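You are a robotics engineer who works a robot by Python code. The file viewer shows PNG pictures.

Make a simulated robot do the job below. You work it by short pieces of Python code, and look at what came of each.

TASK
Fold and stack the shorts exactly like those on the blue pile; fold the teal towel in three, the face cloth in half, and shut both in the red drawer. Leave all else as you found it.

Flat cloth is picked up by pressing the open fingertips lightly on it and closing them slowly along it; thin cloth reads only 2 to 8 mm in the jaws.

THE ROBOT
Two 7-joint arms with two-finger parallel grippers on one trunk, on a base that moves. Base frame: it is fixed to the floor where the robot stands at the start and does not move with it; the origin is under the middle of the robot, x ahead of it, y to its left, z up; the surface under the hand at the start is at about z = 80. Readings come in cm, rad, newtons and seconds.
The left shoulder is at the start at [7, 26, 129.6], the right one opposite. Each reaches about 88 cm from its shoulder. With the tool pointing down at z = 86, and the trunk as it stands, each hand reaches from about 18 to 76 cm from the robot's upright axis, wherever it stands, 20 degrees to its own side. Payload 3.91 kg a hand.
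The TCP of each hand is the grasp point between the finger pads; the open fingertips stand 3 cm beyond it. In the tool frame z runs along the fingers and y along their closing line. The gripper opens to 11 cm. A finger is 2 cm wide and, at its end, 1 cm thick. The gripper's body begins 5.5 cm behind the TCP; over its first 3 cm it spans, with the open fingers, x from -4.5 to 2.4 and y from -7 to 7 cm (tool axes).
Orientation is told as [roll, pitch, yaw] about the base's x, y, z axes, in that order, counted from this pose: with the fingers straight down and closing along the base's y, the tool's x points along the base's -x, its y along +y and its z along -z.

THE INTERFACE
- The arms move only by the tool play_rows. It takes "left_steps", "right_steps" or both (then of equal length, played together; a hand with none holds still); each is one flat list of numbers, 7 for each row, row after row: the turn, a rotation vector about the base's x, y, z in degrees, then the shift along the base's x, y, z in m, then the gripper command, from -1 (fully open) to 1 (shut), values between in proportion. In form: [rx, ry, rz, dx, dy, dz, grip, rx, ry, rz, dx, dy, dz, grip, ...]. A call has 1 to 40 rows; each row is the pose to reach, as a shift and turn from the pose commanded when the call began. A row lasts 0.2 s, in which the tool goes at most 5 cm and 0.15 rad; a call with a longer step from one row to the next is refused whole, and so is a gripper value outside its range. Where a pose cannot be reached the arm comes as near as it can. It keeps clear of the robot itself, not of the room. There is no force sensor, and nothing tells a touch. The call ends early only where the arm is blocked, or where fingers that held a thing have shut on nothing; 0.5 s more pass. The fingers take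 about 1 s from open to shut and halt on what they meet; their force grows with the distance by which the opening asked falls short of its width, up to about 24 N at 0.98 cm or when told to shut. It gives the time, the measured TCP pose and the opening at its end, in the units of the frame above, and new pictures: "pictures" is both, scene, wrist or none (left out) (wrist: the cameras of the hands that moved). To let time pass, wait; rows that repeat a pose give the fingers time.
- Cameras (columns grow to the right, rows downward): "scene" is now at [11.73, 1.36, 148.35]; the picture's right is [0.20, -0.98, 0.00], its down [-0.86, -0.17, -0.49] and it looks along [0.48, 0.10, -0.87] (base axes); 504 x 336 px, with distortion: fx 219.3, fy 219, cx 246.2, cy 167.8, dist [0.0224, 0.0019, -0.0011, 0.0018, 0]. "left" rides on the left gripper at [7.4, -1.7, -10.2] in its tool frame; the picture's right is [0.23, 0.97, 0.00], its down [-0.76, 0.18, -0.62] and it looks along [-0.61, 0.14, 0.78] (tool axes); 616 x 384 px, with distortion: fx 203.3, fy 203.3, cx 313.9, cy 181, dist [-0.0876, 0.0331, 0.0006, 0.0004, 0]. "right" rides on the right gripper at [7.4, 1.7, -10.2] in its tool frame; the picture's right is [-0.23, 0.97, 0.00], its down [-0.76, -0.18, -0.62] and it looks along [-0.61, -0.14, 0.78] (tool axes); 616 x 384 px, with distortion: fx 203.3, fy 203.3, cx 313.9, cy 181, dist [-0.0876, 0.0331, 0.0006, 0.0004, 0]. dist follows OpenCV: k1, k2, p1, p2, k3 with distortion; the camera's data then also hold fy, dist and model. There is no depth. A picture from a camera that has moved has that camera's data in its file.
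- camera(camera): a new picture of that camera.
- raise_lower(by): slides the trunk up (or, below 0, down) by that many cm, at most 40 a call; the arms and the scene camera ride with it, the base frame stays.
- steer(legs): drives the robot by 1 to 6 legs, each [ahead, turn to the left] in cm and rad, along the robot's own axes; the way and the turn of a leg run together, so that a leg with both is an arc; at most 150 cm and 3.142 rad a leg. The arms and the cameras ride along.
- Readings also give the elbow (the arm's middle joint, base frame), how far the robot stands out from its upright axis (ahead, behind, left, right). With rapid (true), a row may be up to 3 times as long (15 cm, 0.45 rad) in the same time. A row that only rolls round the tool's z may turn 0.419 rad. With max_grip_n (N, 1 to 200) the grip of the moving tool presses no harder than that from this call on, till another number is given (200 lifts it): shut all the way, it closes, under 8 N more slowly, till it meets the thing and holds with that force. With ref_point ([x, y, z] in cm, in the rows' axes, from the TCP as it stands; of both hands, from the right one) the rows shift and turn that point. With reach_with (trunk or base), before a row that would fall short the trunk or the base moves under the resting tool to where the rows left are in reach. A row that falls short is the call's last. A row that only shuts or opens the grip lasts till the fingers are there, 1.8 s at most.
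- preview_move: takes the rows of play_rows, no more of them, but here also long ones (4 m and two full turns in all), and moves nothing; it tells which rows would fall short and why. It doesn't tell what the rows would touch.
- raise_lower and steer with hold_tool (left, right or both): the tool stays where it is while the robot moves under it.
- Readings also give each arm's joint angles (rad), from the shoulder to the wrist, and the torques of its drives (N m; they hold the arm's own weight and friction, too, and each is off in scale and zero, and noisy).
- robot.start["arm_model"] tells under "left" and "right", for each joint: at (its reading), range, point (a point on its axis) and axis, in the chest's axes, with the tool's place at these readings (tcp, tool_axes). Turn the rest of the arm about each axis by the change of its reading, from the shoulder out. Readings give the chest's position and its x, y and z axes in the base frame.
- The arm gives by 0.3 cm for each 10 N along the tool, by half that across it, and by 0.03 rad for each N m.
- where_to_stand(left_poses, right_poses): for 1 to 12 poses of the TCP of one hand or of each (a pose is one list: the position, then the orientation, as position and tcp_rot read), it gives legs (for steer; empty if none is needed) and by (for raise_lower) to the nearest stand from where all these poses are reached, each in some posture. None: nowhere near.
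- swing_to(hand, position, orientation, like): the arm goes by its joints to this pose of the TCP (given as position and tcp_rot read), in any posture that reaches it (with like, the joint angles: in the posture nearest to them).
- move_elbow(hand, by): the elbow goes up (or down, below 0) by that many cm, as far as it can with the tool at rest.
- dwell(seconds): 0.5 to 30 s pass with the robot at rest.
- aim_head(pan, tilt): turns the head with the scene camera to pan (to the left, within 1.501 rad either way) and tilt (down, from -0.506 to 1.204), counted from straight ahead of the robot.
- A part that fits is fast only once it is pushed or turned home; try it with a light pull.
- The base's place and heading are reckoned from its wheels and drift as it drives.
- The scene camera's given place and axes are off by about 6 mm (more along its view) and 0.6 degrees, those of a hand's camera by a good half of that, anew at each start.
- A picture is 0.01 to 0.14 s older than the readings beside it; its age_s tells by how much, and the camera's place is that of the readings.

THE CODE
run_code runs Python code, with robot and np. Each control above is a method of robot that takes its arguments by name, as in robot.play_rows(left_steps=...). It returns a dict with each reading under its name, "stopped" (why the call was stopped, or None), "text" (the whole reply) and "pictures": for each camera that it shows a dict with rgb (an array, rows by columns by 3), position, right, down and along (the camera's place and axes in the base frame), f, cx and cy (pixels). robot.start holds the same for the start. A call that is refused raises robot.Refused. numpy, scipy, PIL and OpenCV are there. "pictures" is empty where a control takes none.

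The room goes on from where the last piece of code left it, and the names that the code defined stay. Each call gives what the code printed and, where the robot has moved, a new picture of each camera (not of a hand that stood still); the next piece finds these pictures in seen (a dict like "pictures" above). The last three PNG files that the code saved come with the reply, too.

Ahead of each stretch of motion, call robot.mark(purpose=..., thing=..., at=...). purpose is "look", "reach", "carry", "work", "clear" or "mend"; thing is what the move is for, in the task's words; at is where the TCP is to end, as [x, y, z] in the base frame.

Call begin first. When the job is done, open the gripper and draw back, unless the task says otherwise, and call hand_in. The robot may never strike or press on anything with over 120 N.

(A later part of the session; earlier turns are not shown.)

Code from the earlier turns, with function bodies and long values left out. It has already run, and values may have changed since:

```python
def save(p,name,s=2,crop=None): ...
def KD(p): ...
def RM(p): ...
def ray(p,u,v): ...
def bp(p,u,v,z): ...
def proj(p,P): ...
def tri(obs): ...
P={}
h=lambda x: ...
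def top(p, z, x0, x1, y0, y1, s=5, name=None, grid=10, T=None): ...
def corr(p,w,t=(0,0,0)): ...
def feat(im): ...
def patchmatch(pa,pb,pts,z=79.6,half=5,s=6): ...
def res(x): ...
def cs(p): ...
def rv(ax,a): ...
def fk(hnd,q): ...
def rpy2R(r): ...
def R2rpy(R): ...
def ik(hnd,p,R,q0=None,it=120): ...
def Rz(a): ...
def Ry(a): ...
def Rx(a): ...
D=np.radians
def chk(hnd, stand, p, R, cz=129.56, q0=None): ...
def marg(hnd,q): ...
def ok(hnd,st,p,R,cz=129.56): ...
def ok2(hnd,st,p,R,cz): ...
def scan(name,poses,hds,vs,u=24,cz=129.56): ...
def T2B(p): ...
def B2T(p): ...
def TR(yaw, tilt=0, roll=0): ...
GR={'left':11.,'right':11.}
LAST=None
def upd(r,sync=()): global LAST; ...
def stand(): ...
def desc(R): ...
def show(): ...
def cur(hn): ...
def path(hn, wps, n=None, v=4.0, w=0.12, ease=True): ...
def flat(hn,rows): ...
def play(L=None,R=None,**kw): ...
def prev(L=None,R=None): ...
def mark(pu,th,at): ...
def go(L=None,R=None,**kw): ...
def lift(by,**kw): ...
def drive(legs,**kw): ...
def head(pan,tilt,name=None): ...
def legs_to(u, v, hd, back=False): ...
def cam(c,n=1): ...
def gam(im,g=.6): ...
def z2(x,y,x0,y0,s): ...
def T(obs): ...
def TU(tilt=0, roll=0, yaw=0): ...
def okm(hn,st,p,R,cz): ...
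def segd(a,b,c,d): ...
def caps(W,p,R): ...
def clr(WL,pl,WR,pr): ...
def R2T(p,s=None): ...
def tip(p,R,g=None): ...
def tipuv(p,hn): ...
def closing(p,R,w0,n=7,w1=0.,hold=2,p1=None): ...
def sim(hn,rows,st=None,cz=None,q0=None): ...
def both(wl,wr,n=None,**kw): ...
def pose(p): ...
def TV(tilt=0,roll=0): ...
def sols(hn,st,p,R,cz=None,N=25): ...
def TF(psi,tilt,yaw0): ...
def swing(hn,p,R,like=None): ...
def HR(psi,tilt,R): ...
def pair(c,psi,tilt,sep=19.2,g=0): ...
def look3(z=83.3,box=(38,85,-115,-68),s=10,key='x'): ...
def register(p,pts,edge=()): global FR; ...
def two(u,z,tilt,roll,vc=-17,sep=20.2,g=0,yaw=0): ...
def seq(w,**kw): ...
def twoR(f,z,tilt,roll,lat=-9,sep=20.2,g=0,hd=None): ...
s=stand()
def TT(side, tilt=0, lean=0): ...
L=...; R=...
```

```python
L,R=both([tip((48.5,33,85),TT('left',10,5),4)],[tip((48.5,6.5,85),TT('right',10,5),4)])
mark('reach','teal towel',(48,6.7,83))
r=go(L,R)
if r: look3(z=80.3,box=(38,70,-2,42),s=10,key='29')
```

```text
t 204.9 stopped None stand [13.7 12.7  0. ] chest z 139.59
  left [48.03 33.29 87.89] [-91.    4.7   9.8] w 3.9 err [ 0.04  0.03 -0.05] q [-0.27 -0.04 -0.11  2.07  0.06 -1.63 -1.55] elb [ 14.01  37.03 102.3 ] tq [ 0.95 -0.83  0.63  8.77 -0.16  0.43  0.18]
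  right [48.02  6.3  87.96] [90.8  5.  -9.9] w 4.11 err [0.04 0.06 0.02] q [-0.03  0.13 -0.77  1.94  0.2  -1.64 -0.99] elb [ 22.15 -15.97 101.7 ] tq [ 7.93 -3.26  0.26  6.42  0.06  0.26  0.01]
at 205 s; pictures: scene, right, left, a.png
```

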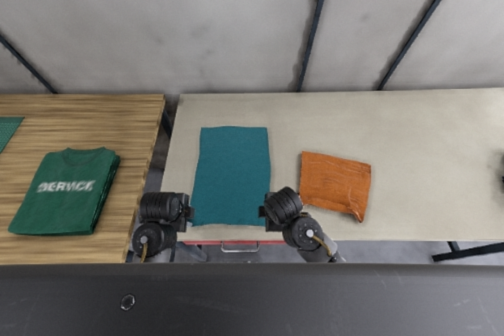

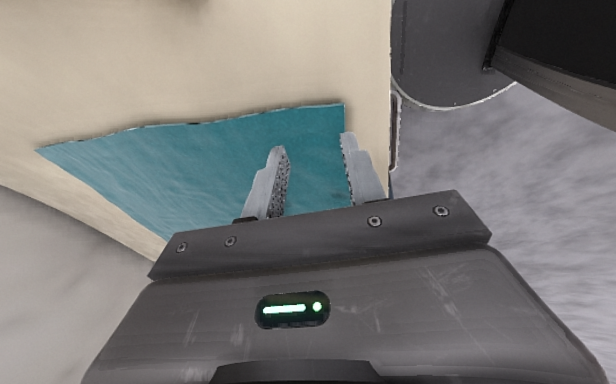

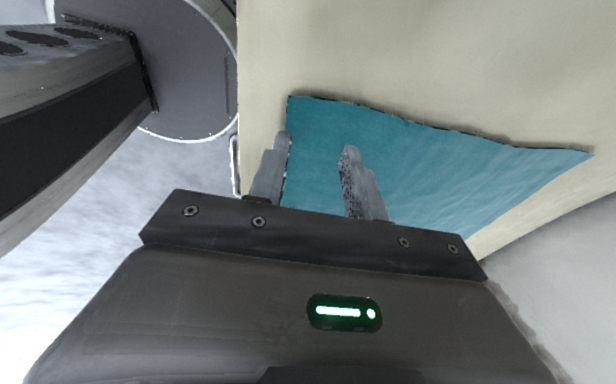

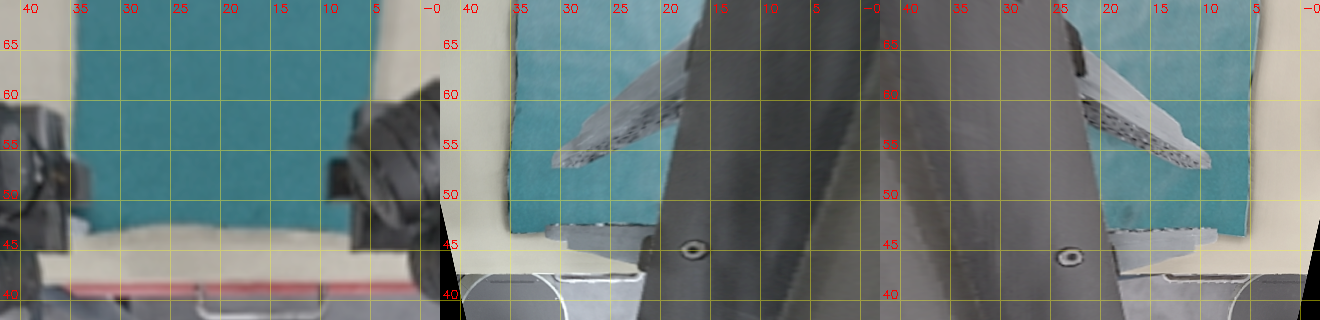

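```python
RL=TT('left',3,3);RR=TT('right',3,3)
pl,pr=(48.4,33.4,80.05),(48.3,7.0,80.05)
L,R=both([tip((48.4,33.4,82.5),RL,4.2),tip(pl,RL,4.2)],[tip((48.3,7,82.5),RR,4.2),tip(pr,RR,4.2)],v=1.6)
r=go(L,R)
if r:
    mark('work','teal towel',(48.3,7,83))
    r=go(closing(pl,RL,4.2,n=6,hold=1,p1=np.add(pl,(0,0,-.1))),closing(pr,RR,4.2,n=6,hold=1,p1=np.add(pr,(0,0,-.1))))
    P['s30']=cam('scene',3);top(P['s30'],80.3,38,100,-5,45,12,'a.png',T=T2B,grid=5)
```

```text
t 206.2 stopped None stand [13.7 12.7  0. ] chest z 139.64
  left [48.25 33.53 83.39] [-90.1   2.9   3.2] w 4.16 err [ 0.   -0.03  0.35] q [-0.2  -0.02 -0.13  1.88  0.05 -1.62 -1.51] elb [ 16.31  37.72 102.  ] tq [-0.13  0.22 -0.01  5.3  -0.11  0.29  0.25]
  right [48.11  6.87 83.31] [90.4  3.  -3.2] w 4.08 err [-0.03  0.02  0.27] q [-0.04  0.03 -0.67  1.74  0.18 -1.61 -1.08] elb [ 22.13 -12.44 101.7 ] tq [ 5.58 -4.52 -0.14  3.77 -0.27  0.03 -0.02]
t 209.4 stopped None stand [13.7 12.7  0. ] chest z 139.59
  left [48.2  33.52 83.31] [-90.2   2.9   3.3] w 0.49 err [-0.05 -0.03  0.37] q [-0.2  -0.02 -0.13  1.88  0.05 -1.62 -1.5 ] elb [ 16.28  37.82 101.9 ] tq [ 0.27  0.13  0.85  5.17 -0.16  0.57  0.06]
  right [48.05  6.9  83.25] [90.4  3.  -3.2] w 0.52 err [-0.09  0.06  0.31] q [-0.04  0.03 -0.67  1.74  0.18 -1.61 -1.08] elb [ 22.13 -12.44 101.7 ] tq [ 5.84 -2.92  0.34  4.05  0.12 -0.19  0.02]
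at 209 s; pictures: scene, right, left, a.png
```

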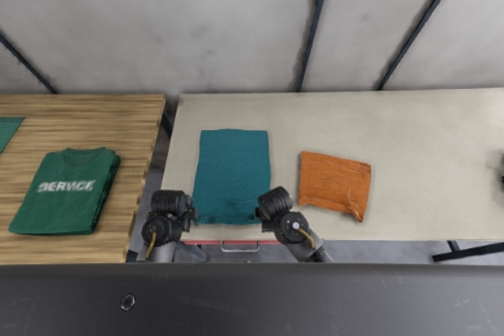

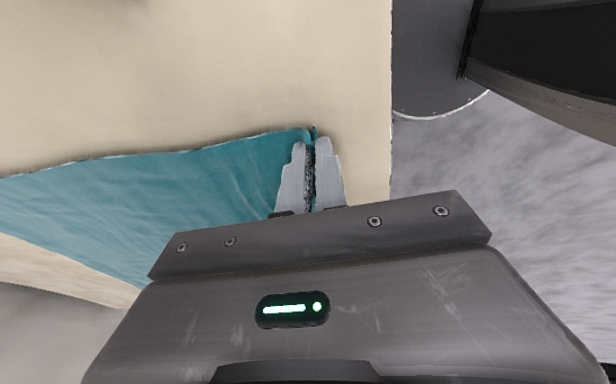

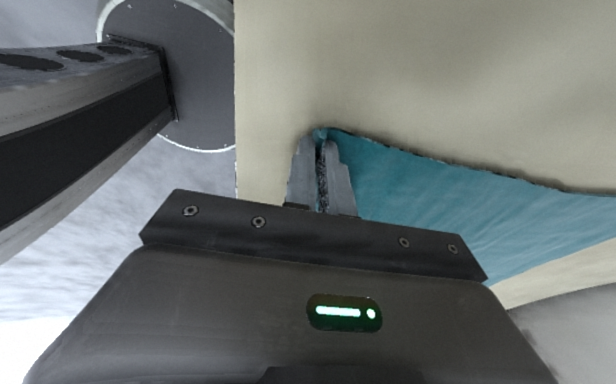

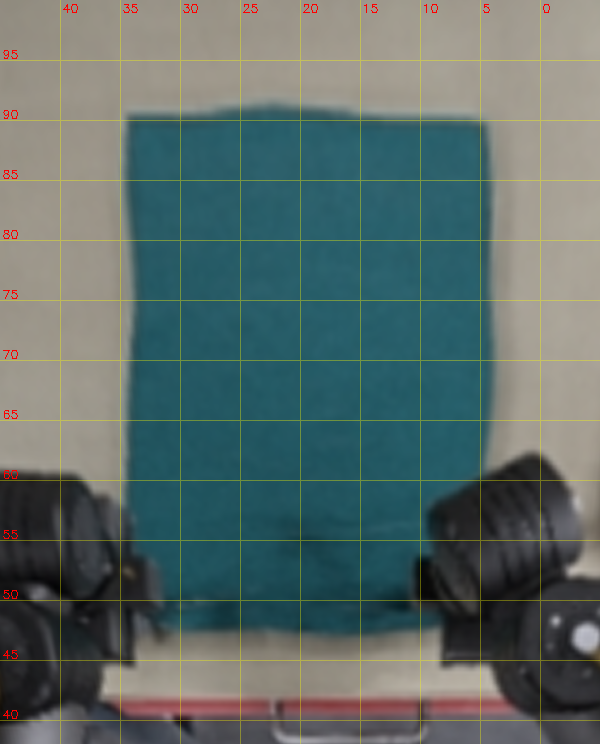

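```python
L,R=both([tip((49.3,33.4,84.5),TT('left',5,4),0),tip((53.2,33.3,88.6),TT('left',6,4),0)],[tip((49.2,7,84.5),TT('right',5,4),0),tip((53.2,7,88.6),TT('right',6,4),0)],v=2)
mark('work','teal towel',(72,7,85))
r=go(L,R)
if r:
    r=drive([[12,0]])
    look3(z=80.3,box=(50,95,-2,42),s=10,key='31')
```

```text
t 211.3 stopped None stand [13.7 12.7  0. ] chest z 139.61
  left [52.87 33.51 91.6 ] [-90.3   4.    6. ] w 0.44 err [-0.02  0.    0.02] q [-0.08 -0.03 -0.12  2.03  0.08 -1.85 -1.53] elb [ 21.2   37.42 101.7 ] tq [ 4.95 -0.35  1.08  8.23 -0.21  0.44  0.15]
  right [52.84  6.82 91.55] [90.4  4.1 -6.1] w 0.49 err [-0.05  0.03 -0.03] q [ 0.08  0.02 -0.66  1.89  0.23 -1.82 -1.12] elb [ 26.57 -11.93 102.1 ] tq [11.67 -4.88  0.31  6.36  0.    0.23  0.  ]
t 213.1 stopped None stand [25.8 12.4 -0.1] chest z 139.61
  left [64.44 33.44 91.69] [-90.6   4.    6.2] w 0.44 err [0. 0. 0.] q [-0.08 -0.03 -0.12  2.03  0.08 -1.84 -1.53] elb [ 33.    37.43 101.7 ] tq [ 4.8   0.3   1.1   8.76 -0.18  0.47  0.19]
  right [64.36  6.8  91.74] [90.3  4.1 -6.3] w 0.49 err [0. 0. 0.] q [ 0.08  0.02 -0.67  1.89  0.23 -1.82 -1.12] elb [ 38.37 -11.92 102.1 ] tq [12.91 -4.91  0.41  6.21 -0.1   0.28  0.02]
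at 214 s; pictures: scene, right, left, a.png
```

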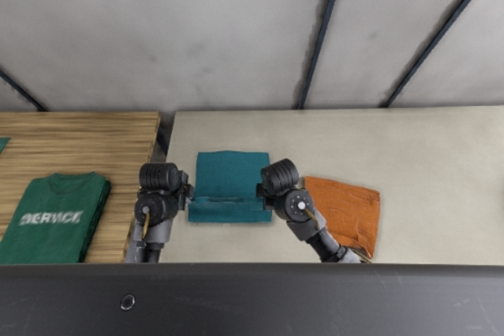

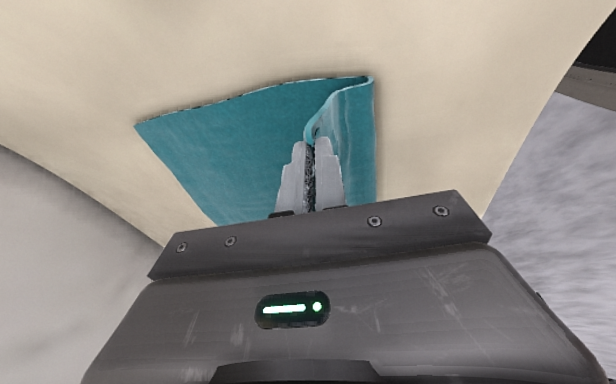

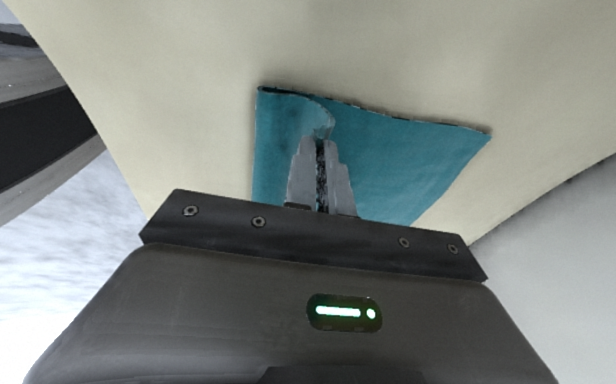

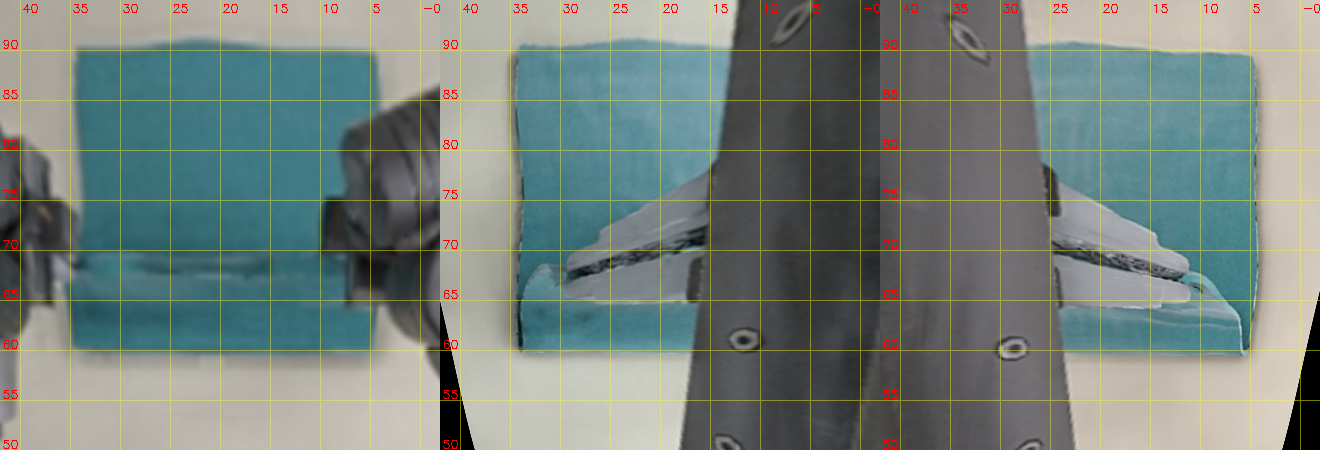

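```python
for tl in (-22,-14,-6):
    L,R=both([tip((68.5,33,85.5),TT('left',tl/2,4),0),tip((70.8,32.9,81.9),TT('left',tl,4),0)],[tip((68.5,6.7,85.5),TT('right',tl/2,4),0),tip((70.8,6.5,81.9),TT('right',tl,4),0)],v=2)
    t=prev(L,R);print(tl,t[:150])
    if 'short' not in t: break
r=go(L,R)
if r:
    play([(L[-1][0],L[-1][1],2.6)],[(R[-1][0],R[-1][1],2.6)]);show()
    look3(z=80.6,box=(50,95,-2,42),s=10,key='32')
    save(gam(np.hstack([P['l32']['rgb'][60:230,170:440],P['r32']['rgb'][60:230,190:460]]),.7),'b.png',2.7)
```

```text
-22 right hand would fall short: row 6, 7, 8 (row 6: the arm would meet the robot's body; short by 0.9 cm and 0.035 rad; another posture of the arm reache
-14 right hand would fall short: row 6, 7 (row 6: the arm would meet the robot's body; short by 1.5 cm and 0.035 rad; another posture of the arm reaches t
-6 right hand would fall short: row 5, 6, 7 (row 5: the arm would meet the robot's body; short by 0.6 cm and 0.0 rad; another posture of the arm reaches 
NOT PLAYED: right hand would fall short: row 5, 6, 7 (row 5: the arm would meet the robot's body; short by 0.6 cm and 0.0 rad; another posture of the arm reaches the last pose; with reach_with the robot looks for a place from which the rows are in reach)
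at 214 s; pictures: scene
```

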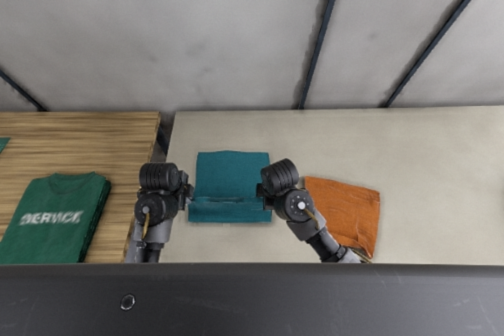

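```python
done=False
for tl in (-20,-12):
  for ln in (-3,-8,-14):
    L,R=both([tip((68.5,33,85.5),TT('left',tl/2,3),0),tip((70.8,32.9,81.9),TT('left',tl,2),0)],[tip((68.5,6.7,85.5),TT('right',tl/2,ln*.7),0),tip((70.8,6.5,81.9),TT('right',tl,ln),0)],v=2)
    t=prev(L,R);print(tl,ln,t[:150])
    if 'short' not in t: done=True;break
  if done: break
r=go(L,R)
if r:
    play([(L[-1][0],L[-1][1],2.6)],[(R[-1][0],R[-1][1],2.6)]);show()
    look3(z=80.6,box=(50,95,-2,42),s=10,key='32')
    save(gam(np.hstack([P['l32']['rgb'][60:230,170:440],P['r32']['rgb'][60:230,190:460]]),.7),'b.png',2.7)
```

```text
-20 -3 right hand would fall short: row 6, 7 (row 6: the arm would meet the robot's body; short by 1.6 cm and 0.052 rad; another posture of the arm reaches t
-20 -8 right hand would fall short: row 6, 7 (row 6: the arm would meet the robot's body; short by 1.5 cm and 0.052 rad; another posture of the arm reaches t
-20 -14 right hand would fall short: row 7, 8 (row 7: the arm would meet the robot's body; short by 1.3 cm and 0.052 rad; the last pose is in reach with the t
-12 -3 right hand would fall short: row 6, 7 (row 6: the arm would meet the robot's body; short by 0.8 cm and 0.017 rad; another posture of the arm reaches t
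-12 -8 right hand would fall short: row 7 (row 7: the arm would meet the robot's body; short by 0.5 cm and 0.017 rad; another posture of the arm reaches the 
-12 -14 every row is in reach
t 216.0 stopped None stand [25.8 12.4 -0. ] chest z 139.58
  left [71.68 32.99 84.75] [-89.5   2.  -11.9] w 0.42 err [ 0.25 -0.01 -0.08] q [ 0.23 -0.06 -0.09  1.42  0.07 -1.87 -1.53] elb [ 44.61  36.33 103.6 ] tq [ 9.11 -0.44  0.67  8.21 -0.09  0.02  0.15]
  right [71.64  7.22 84.67] [ 92.7 -13.4  12.4] w 0.47 err [ 0.24 -0.01 -0.08] q [ 0.41 -0.16 -0.67  1.11  0.26 -1.85 -1.2 ] elb [ 49.98  -5.4  106.6 ] tq [21.12 -7.42  0.88  5.52  0.02 -0.41 -0.07]
t 221.1 stopped None stand [25.8 12.4 -0. ] chest z 139.58
  left [71.7  33.02 84.72] [-89.5   2.  -12.1] w 2.63 err [ 0.28  0.02 -0.11] q [ 0.24 -0.06 -0.09  1.42  0.07 -1.87 -1.53] elb [ 44.61  36.33 103.6 ] tq [10.19 -1.26  0.45  8.49 -0.1   0.02  0.1 ]
  right [71.66  7.25 84.65] [ 92.7 -13.9  12.4] w 2.57 err [ 0.26  0.02 -0.1 ] q [ 0.42 -0.16 -0.67  1.11  0.26 -1.86 -1.19] elb [ 50.05  -5.27 106.7 ] tq [21.11 -8.58  0.6   5.9   0.18 -0.38 -0.03]
at 221 s; pictures: scene, right, left, a.png, b.png
```

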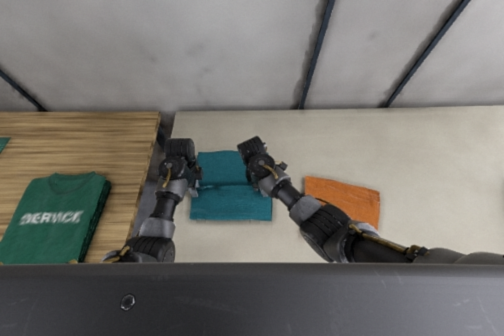

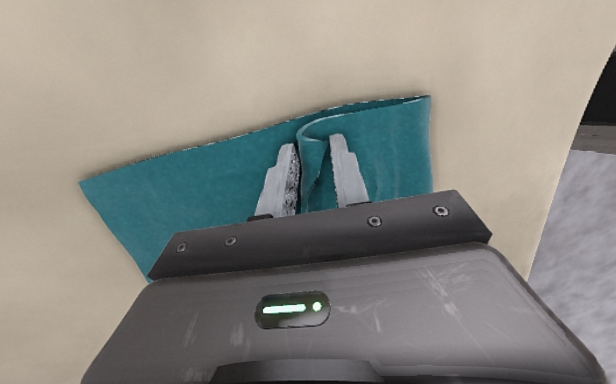

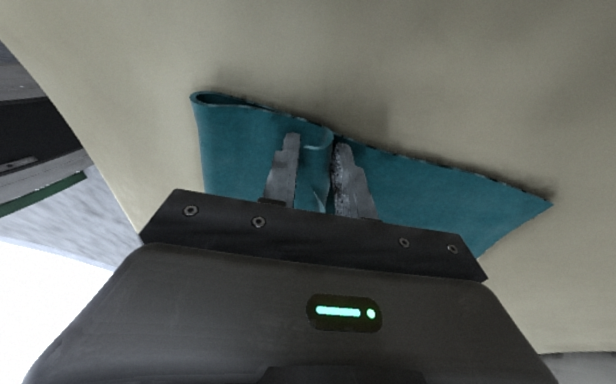

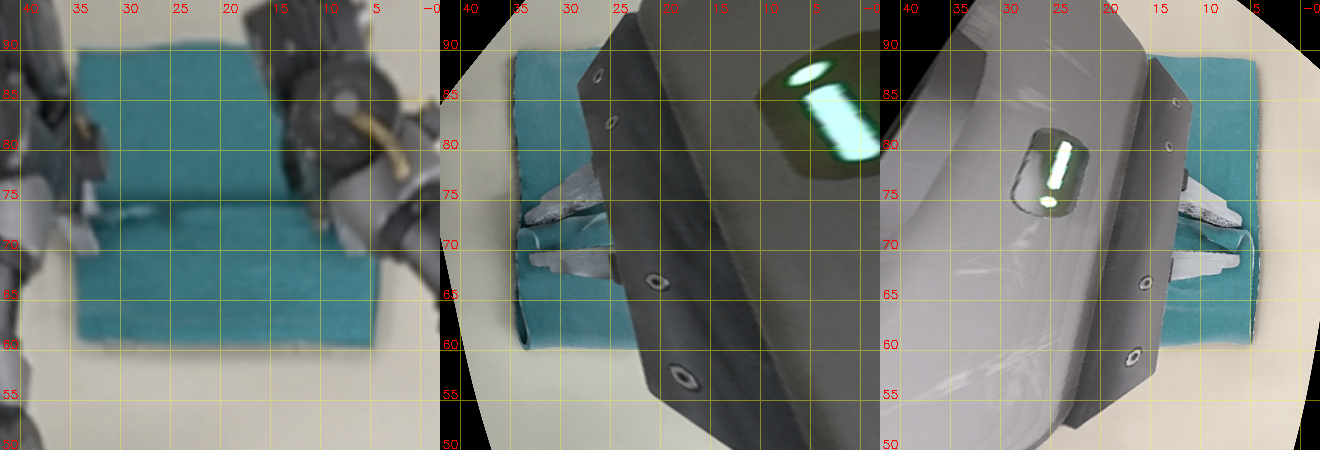

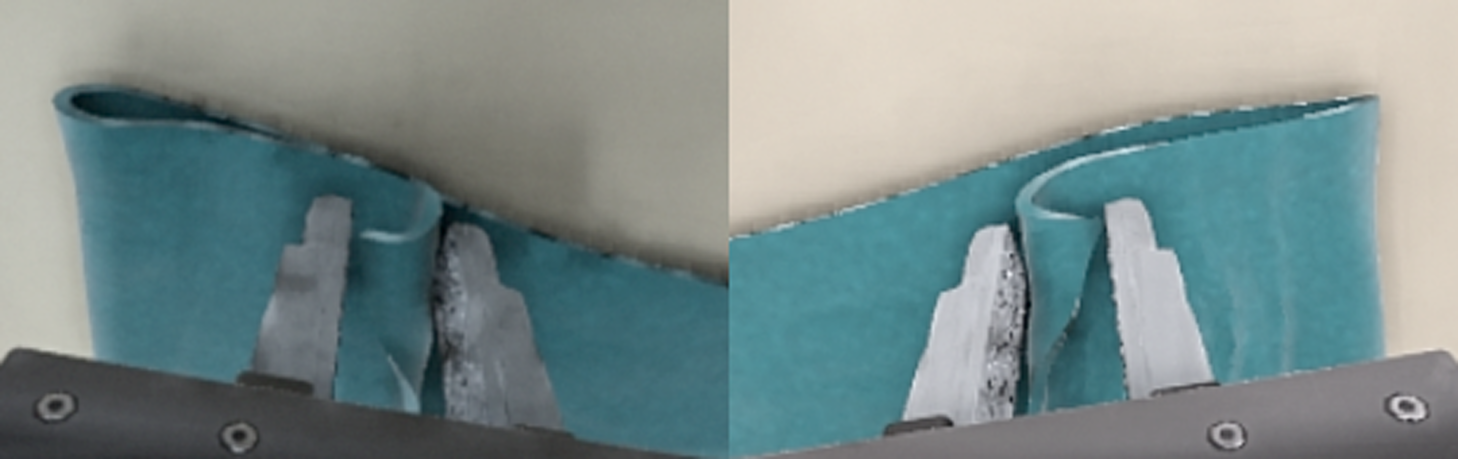

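```python
GR['left']=GR['right']=2.6
mark('clear','teal towel',(84,6.5,96))
L,R=both([tip((75.5,32.9,82.1),TT('left',-6,2),3),tip((79,33,86),TT('left',0,2),3.5),tip((84,33,93),TT('left',8,2),4)],[tip((75.5,6.5,82.1),TT('right',-6,-12),3),tip((79,6.5,86),TT('right',0,-6),3.5),tip((84,6.3,93),TT('right',8,0),4)],v=2.5)
r=go(L,R)
if r:
    look3(z=80.6,box=(50,95,-2,42),s=10,key='33')
```

```text
t 223.8 stopped None stand [25.8 12.4 -0. ] chest z 139.58
  left [83.9  33.12 95.84] [-90.3   2.    7.8] w 4.03 err [ 0.32  0.02 -0.13] q [ 0.43 -0.06 -0.09  1.5   0.04 -1.8  -1.51] elb [ 51.36  36.48 106.5 ] tq [13.21 -0.63  0.96  8.25 -0.17  0.43  0.09]
  right [83.9   6.33 95.82] [90.   0.1 -7.6] w 3.87 err [ 0.32  0.03 -0.15] q [ 0.52 -0.15 -0.44  1.34  0.19 -1.75 -1.3 ] elb [ 53.66  -6.17 108.6 ] tq [25.68 -7.27  0.56  6.   -0.07  0.14 -0.05]
at 224 s; pictures: scene, right, left, a.png
```

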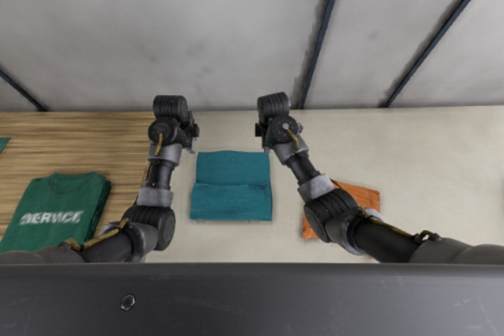

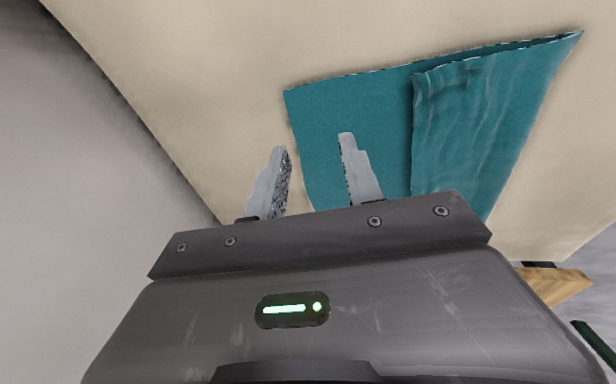

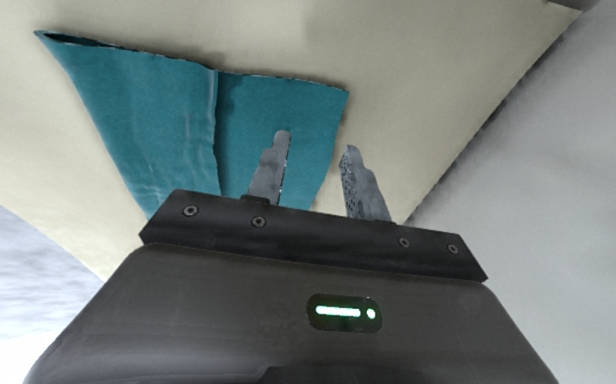

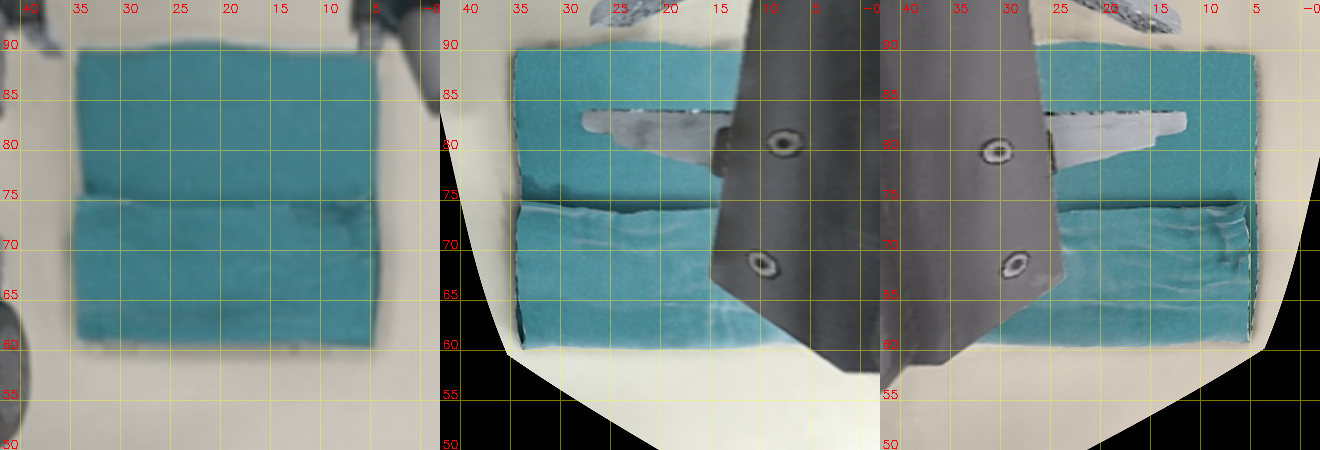

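```python
mark('reach','teal towel',(88,6.3,83))
lift(-8)
RL=TT('left',0,2);RR=TT('right',0,0)
pl,pr=(88.3,32.9,80.05),(88.0,6.3,80.05)
L,R=both([tip((88.3,32.9,83),RL,4.2),tip(pl,RL,4.2)],[tip((88,6.3,83),RR,4.2),tip(pr,RR,4.2)],v=1.8)
r=go(L,R)
```

```text
t 225.4 stopped None stand [25.8 12.4 -0. ] chest z 131.63
  left [83.81 33.11 87.92] [-90.3   2.    7.9] w 4.03 err [0. 0. 0.] q [ 0.43 -0.05 -0.1   1.5   0.08 -1.8  -1.53] elb [51.42 36.61 98.6 ] tq [13.26 -0.56  1.18  8.37 -0.16  0.54  0.13]
  right [83.88  6.3  87.92] [90.   0.1 -7.7] w 3.87 err [0. 0. 0.] q [ 0.52 -0.15 -0.47  1.33  0.28 -1.75 -1.36] elb [ 53.78  -6.24 100.7 ] tq [24.77 -7.35  0.62  6.   -0.08  0.27 -0.02]
t 227.5 stopped None stand [25.8 12.4 -0. ] chest z 131.64
  left [88.37 33.01 83.38] [-90.1   1.9   0.1] w 4.29 err [0.07 0.01 0.33] q [ 0.63 -0.07 -0.05  1.02  0.05 -1.65 -1.54] elb [ 57.48  35.92 102.9 ] tq [12.96 -0.69  0.74  6.15 -0.17  0.29  0.14]
  right [87.95  6.3  83.28] [89.9 -0.2 -0.3] w 4.16 err [-0.05  0.    0.23] q [ 0.7  -0.24 -0.28  0.82  0.21 -1.56 -1.4 ] elb [ 58.71  -3.18 105.7 ] tq [25.56 -6.55 -0.14  4.72 -0.08  0.1   0.  ]
at 228 s; pictures: scene, right, left
```

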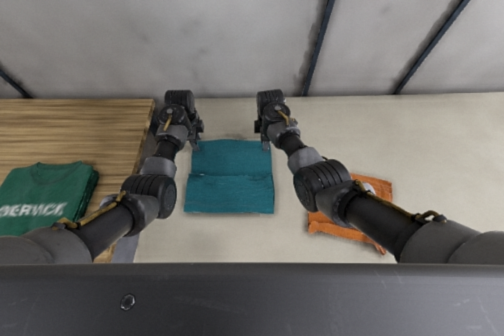

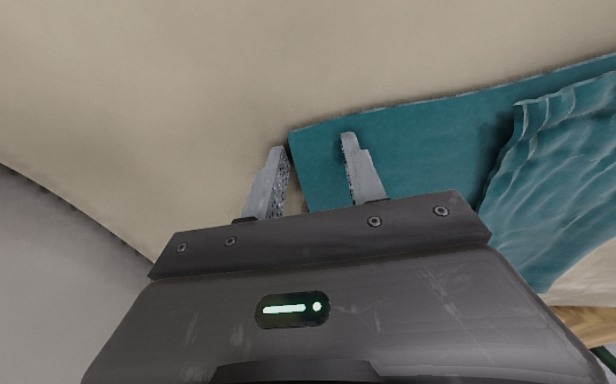

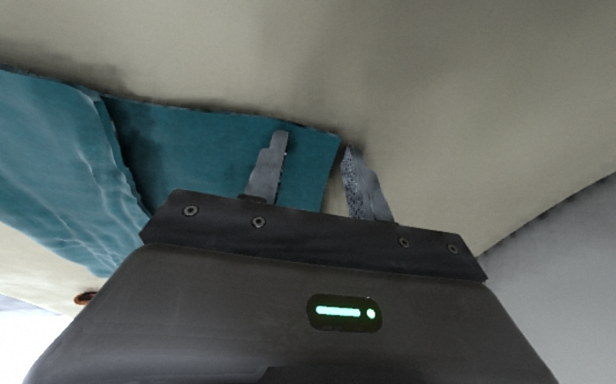

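```python
mark('work','teal towel',(65,6.5,85))
r=go(closing(pl,RL,4.2,n=6,hold=1,p1=np.add(pl,(0,0,-.1))),closing(pr,RR,4.2,n=6,hold=1,p1=np.add(pr,(0,0,-.1))))
if r and min(r['left_width'],r['right_width'])>.2:
    wp=[(86.8,85,5),(81.5,89.3,14),(75,90,24),(70,87,30),(66.6,83,32)]
    L,R=both([tip((u+.1,33,z),TT('left',t,2),0) for u,z,t in wp],[tip((u-.1,6.4,z),TT('right',t,-2),0) for u,z,t in wp],v=2.2)
    r=go(L,R)
    look3(z=81,box=(50,95,-2,42),s=10,key='34')
```

```text
t 235.1 stopped None stand [25.8 12.4 -0. ] chest z 131.63
  left [88.32 32.96 83.37] [-90.    2.2  -0.1] w 0.88 err [ 0.02 -0.04  0.42] q [ 0.63 -0.07 -0.05  1.02  0.05 -1.65 -1.54] elb [ 57.51  35.83 102.9 ] tq [12.46 -0.26  0.88  5.83 -0.12  0.66  0.12]
  right [87.96  6.33 83.25] [89.9 -0.  -0.4] w 0.52 err [-0.04  0.03  0.3 ] q [ 0.7  -0.24 -0.27  0.82  0.2  -1.55 -1.41] elb [ 58.71  -3.18 105.7 ] tq [23.41 -4.94 -0.11  4.12  0.06 -0.28 -0.02]
t 239.3 stopped None stand [25.8 12.4 -0. ] chest z 131.68
  left [65.15 33.09 85.43] [-91.1   1.9  31.8] w 0.44 err [ 0.04 -0.02 -0.11] q [-0.03  0.54 -0.7   2.18  0.02 -1.38 -0.73] elb [34.23 56.59 98.2 ] tq [3.95 5.46 5.   8.67 0.34 0.57 0.1 ]
  right [64.91  6.51 85.49] [ 88.7  -1.7 -31.9] w 0.47 err [-0.    0.   -0.05] q [ 0.56  0.36 -1.53  2.01  0.17 -1.69 -0.2 ] elb [ 52.47 -23.76 100.9 ] tq [16.19 -1.66  4.01  5.28  0.77 -0.1  -0.06]
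at 239 s; pictures: scene, right, left, a.png
```

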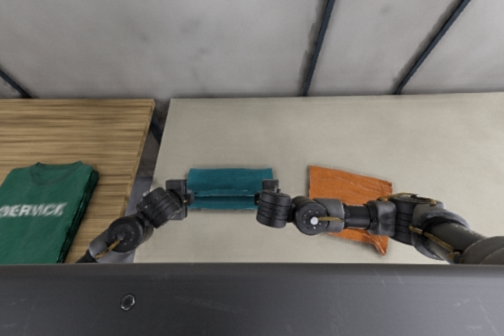

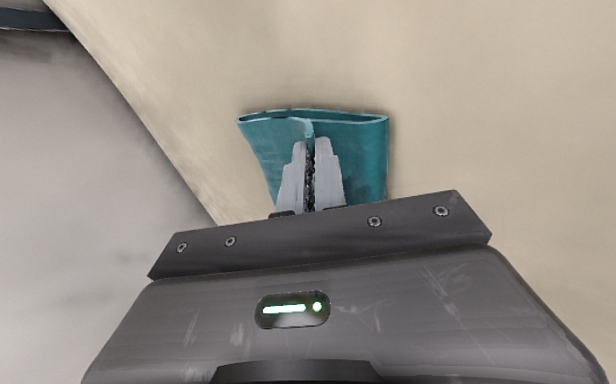

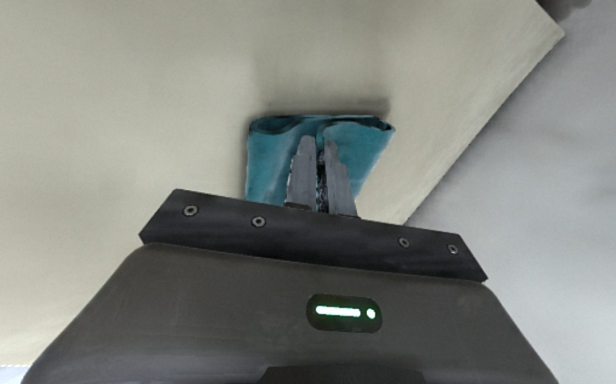

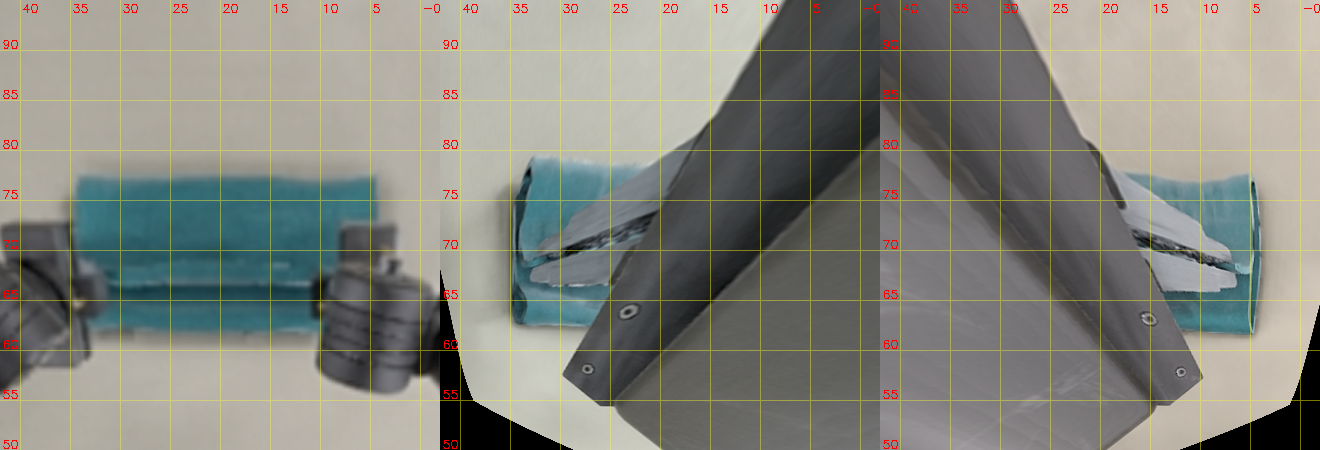

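```python
L,R=both([tip((66.1,33,82.3),TT('left',32,2),0)],[tip((65.6,6.4,82.3),TT('right',32,-2),0)],v=1.5)
r=go(L,R)
mark('clear','teal towel',(58,3,93))
play([tip((66.1,33,82.5),TT('left',32,2),2.4)],[tip((65.6,6.4,82.5),TT('right',32,-2),2.4)])
L,R=both([tip((61.5,33,82.7),TT('left',28,2),2.6),tip((59.5,33,86),TT('left',26,2),3),tip((61,32,92),TT('left',28,0),3)],[tip((61,6.4,82.7),TT('right',28,-2),2.6),tip((59,6,86),TT('right',26,-2),3),tip((61,3,92),TT('right',28,0),3)],v=2.5)
r=go(L,R)
look3(z=81,box=(50,95,-2,42),s=10,key='35')
```

```text
t 242.4 stopped None stand [25.8 12.4 -0. ] chest z 131.57
  left [64.51 33.09 84.75] [-91.    1.9  31.8] w 0.44 err [ 0.   -0.01 -0.09] q [ 0.07  0.64 -0.85  2.18 -0.1  -1.36 -0.46] elb [ 37.19  59.58 100.1 ] tq [4.44 7.35 5.05 8.21 0.44 0.55 0.16]
  right [63.98  6.51 84.77] [ 88.7  -1.7 -31.9] w 0.47 err [-0.03  0.   -0.07] q [ 0.58  0.36 -1.58  2.01  0.16 -1.69 -0.15] elb [ 52.8  -23.76 101.  ] tq [16.45 -1.12  3.76  5.08  0.73 -0.01 -0.01]
NOT PLAYED: right hand would fall short: row 4, 5, 6, 7, 8, 9 (row 4: the arm would meet the robot's body; short by 1.6 cm and 0.017 rad; the last pose is in reach with the trunk moved by 10.0 cm; with reach_with the robot looks for a place from which the rows are in reach)
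at 243 s; pictures: scene, right, left, a.png
```

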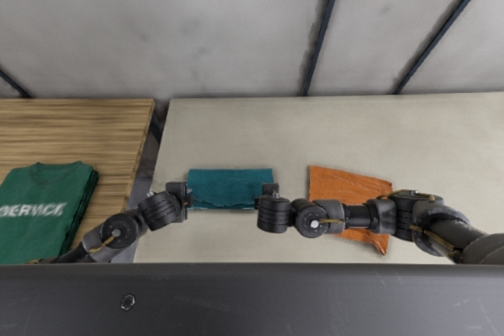

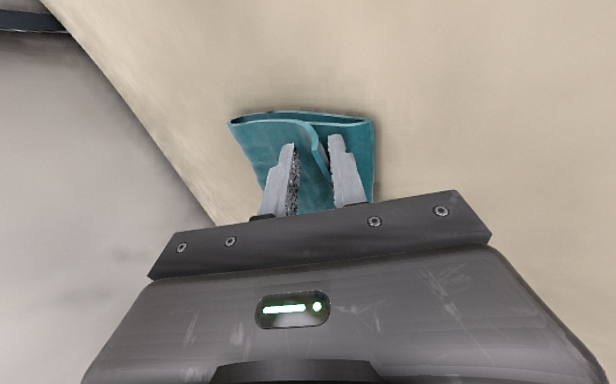

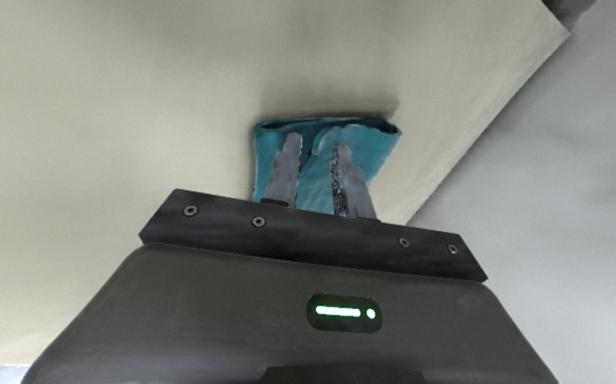

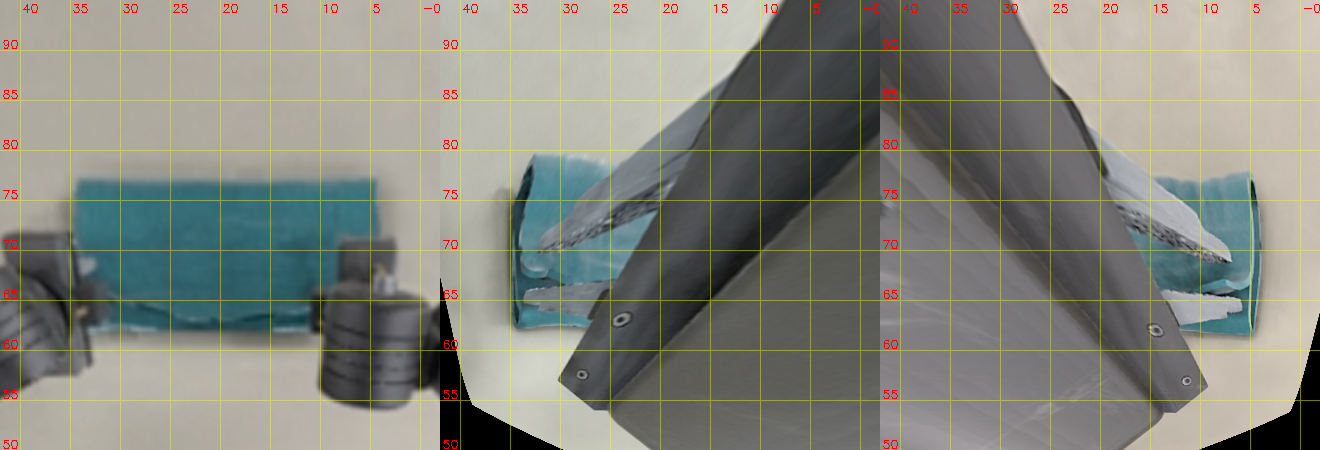

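```python
for du in (4.2,3.5,3):
    L,R=both([tip((66.1-du,33,82.8),TT('left',25,2),2.6)],[tip((65.6-du,6.2,82.8),TT('right',23,-2),2.6)],v=2)
    t=prev(L,R);print(du,t[:100])
    if 'short' not in t: break
r=go(L,R)
if r:
    lift(8)
    look3(z=81,box=(50,95,-2,42),s=10,key='35')
    save(gam(P['r28']['rgb'][0:180,120:390],.8)[::-1,::-1],'b.png',4.5)
```

```text
4.2 right hand would fall short: row 4 (row 4: the arm would meet the robot's body; short by 0.5 cm and 
3.5 every row is in reach
t 244.5 stopped None stand [25.8 12.4 -0. ] chest z 131.52
  left [61.31 33.05 85.48] [-90.6   1.8  25.1] w 2.42 err [-0.02 -0.06 -0.04] q [-0.26  0.24 -0.3   2.25 -0.24 -1.51 -0.95] elb [26.32 46.8  95.  ] tq [1.24 2.97 1.93 9.   0.14 0.52 0.2 ]
  right [61.03  6.24 85.43] [ 89.2  -1.7 -23.8] w 2.65 err [ 0.1  -0.07 -0.13] q [ 0.41  0.35 -1.39  2.08  0.24 -1.77 -0.41] elb [ 47.82 -23.18  98.1 ] tq [14.65 -1.72  2.86  5.72  0.35  0.1   0.01]
t 245.4 stopped the arm was blocked (arm near the robot's body); the commanded pose is now the measured one stand [25.8 12.4 -0. ] chest z 132.3
  left [61.48 33.12 86.27] [-90.6   1.9  25. ] w 2.42 err [0. 0. 0.] q [-0.26  0.23 -0.29  2.25 -0.23 -1.51 -0.96] elb [26.28 46.58 95.7 ] tq [0.65 2.71 1.75 8.29 0.04 0.73 0.15]
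  right [61.23  6.32 86.38] [ 89.2  -1.8 -23.8] w 2.65 err [0. 0. 0.] q [ 0.41  0.35 -1.39  2.08  0.24 -1.78 -0.41] elb [ 47.91 -23.15  98.9 ] tq [12.67 -2.    3.07  5.38  0.55  0.22 -0.06]
at 245 s; pictures: scene, right, left, a.png, b.png
```

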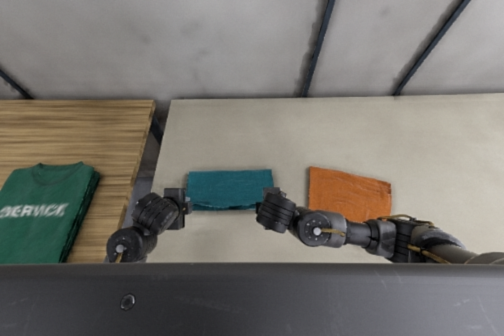

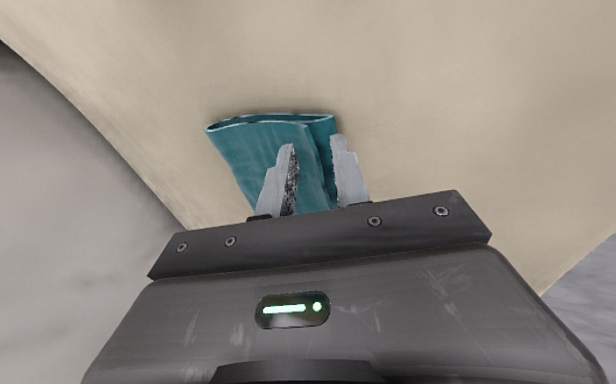

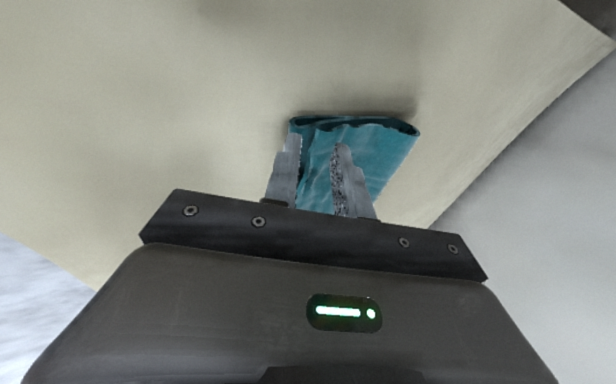

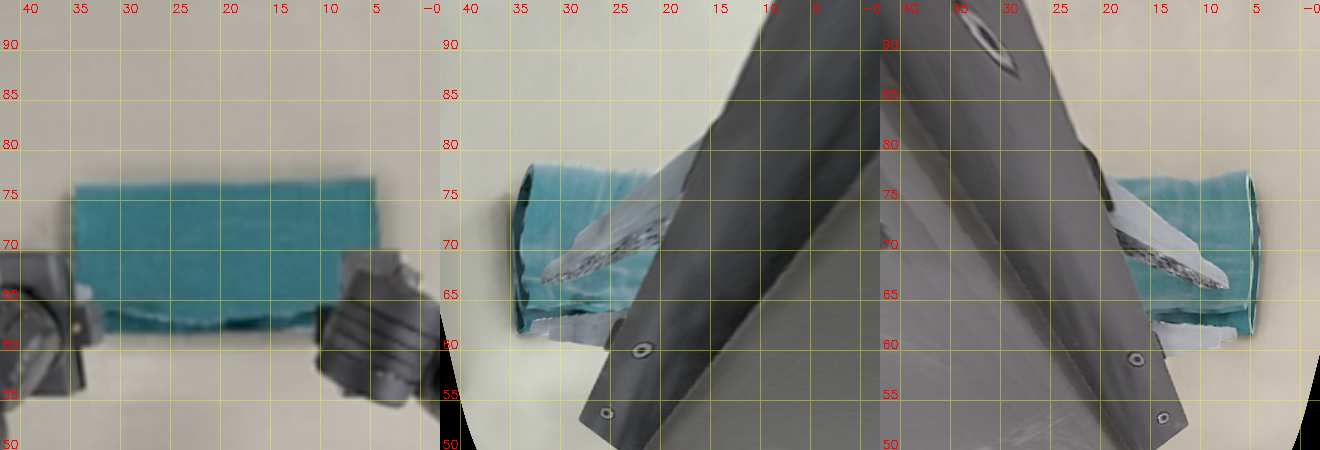

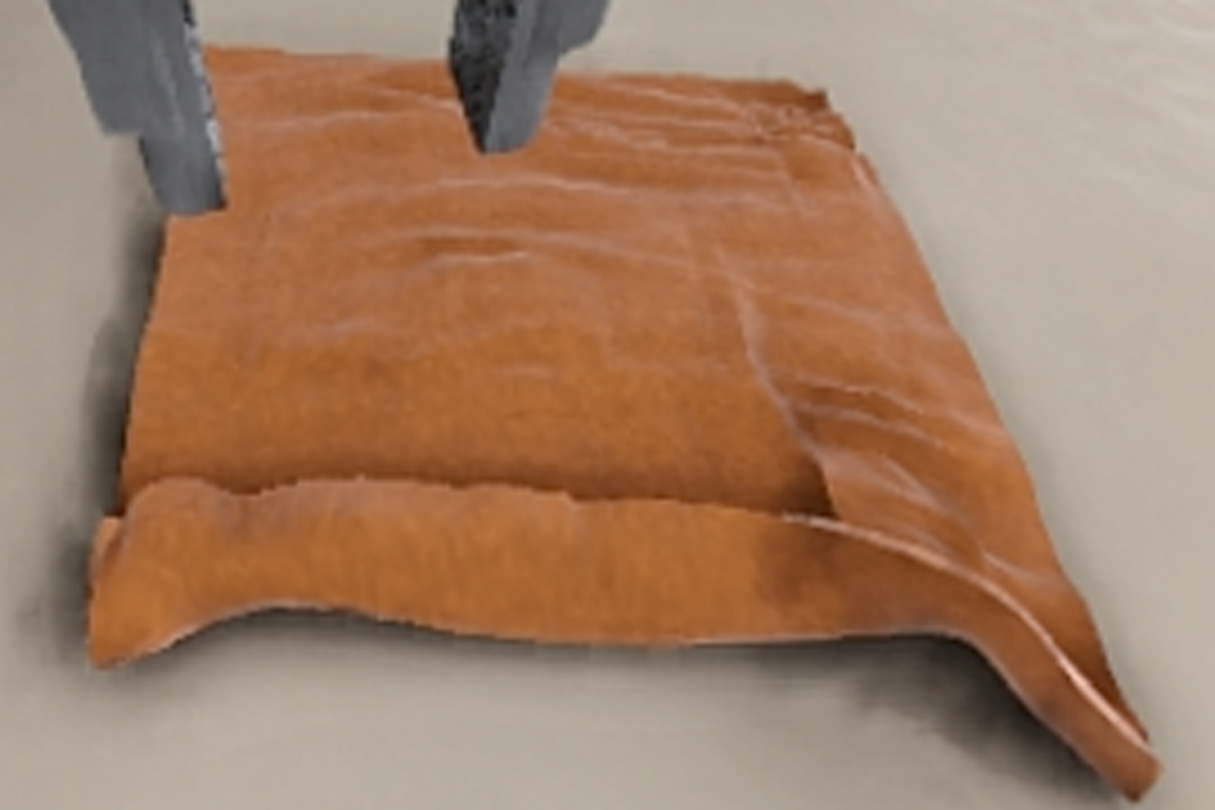

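```python
print(LAST['text'][-300:])
for tr in [(64,-2,90),(65,-4,89),(66,-6,88)]:
    L,R=both([tip((63,33,86),TT('left',25,2),3),tip((66,30,90),TT('left',25,0),4)],[tip((63,4,85.5),TT('right',24,-2),3),tip(tr,TT('right',26,0),4)],v=2.5)
    t=prev(L,R);print(t[:300])
    if 'short' not in t: break
r=go(L,R)
if r: lift(5)
```

```text
-0.293]
stands out: [39.0, 28.0, 40.0, 42.0]
chest position: [27.17, 4.91, 132.3]
chest axes: [[0.9576, -0.2881, -0.001], [0.2881, 0.9576, -0.0003], [0.001, 0.0, 1.0]]
head pan, tilt: [-0.002, 1.051]
stopped: the arm was blocked (arm near the robot's body); the commanded pose is now the measured one
right hand would fall short: row 2, 3, 4, 5, 6 (row 2: the arm would meet the robot's body; short by 1.9 cm and 0.0 rad; another posture of the arm reaches the last pose; with reach_with the robot looks for a place from which the rows are in reach)
right hand would fall short: row 2, 3, 4 (row 2: the arm would meet the robot's body; short by 2.1 cm and 0.0 rad; another posture of the arm reaches the last pose; with reach_with the robot looks for a place from which the rows are in reach)
right hand would fall short: row 2, 3 (row 2: the arm would meet the robot's body; short by 2.0 cm and 0.0 rad; another posture of the arm reaches the last pose; with reach_with the robot looks for a place from which the rows are in reach)
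NOT PLAYED: right hand would fall short: row 2, 3 (row 2: the arm would meet the robot's body; short by 2.0 cm and 0.0 rad; another posture of the arm reaches the last pose; with reach_with the robot looks for a place from which the rows are in reach)
at 245 s; pictures: scene
```

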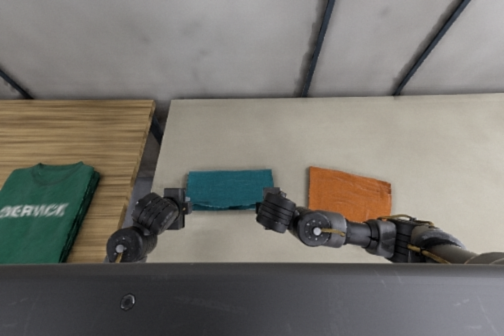

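```python
for tr,ln in [((66,2,90),18),((68,3,89),12),((70,4,88),20)]:
    L,R=both([tip((63,33,86),TT('left',25,2),3),tip((66,30,90),TT('left',25,0),4)],[tip((63.5,6,85.5),TT('right',24,ln/2),3),tip(tr,TT('right',24,ln),4)],v=2.5)
    t=prev(L,R);print(t[:300])
    if 'short' not in t: break
r=go(L,R)
if r: lift(5)
```

```text
every row is in reach
t 247.1 stopped None stand [25.8 12.4 -0. ] chest z 132.34
  left [64.62 30.01 92.77] [-90.3  -0.   25.1] w 3.93 err [-0.11  0.01  0.05] q [-0.08  0.13 -0.34  2.32 -0.27 -1.8  -0.95] elb [32.84 42.49 94.6 ] tq [3.64 0.26 1.47 7.7  0.03 0.72 0.15]
  right [64.66  1.05 92.58] [ 97.4  16.4 -24.9] w 4.03 err [-0.18 -0.02 -0.03] q [-0.04  0.1  -0.58  2.28  0.73 -1.71 -1.74] elb [ 33.87 -15.37  94.5 ] tq [ 9.4  -1.96  0.2   5.45 -0.64  0.54 -0.02]
t 248.4 stopped None stand [25.8 12.4 -0. ] chest z 137.34
  left [64.61 29.99 97.71] [-90.3  -0.   25.1] w 3.93 err [0. 0. 0.] q [-0.08  0.12 -0.34  2.32 -0.28 -1.8  -0.95] elb [32.84 42.49 99.6 ] tq [3.63 0.18 1.95 8.56 0.15 0.48 0.06]
  right [64.67  1.06 97.59] [ 97.3  16.3 -24.9] w 4.03 err [0. 0. 0.] q [-0.04  0.1  -0.59  2.28  0.73 -1.71 -1.73] elb [ 33.99 -15.43  99.5 ] tq [ 9.33 -1.8   0.24  5.92 -0.68  0.31  0.01]
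at 248 s; pictures: scene, right, left
```

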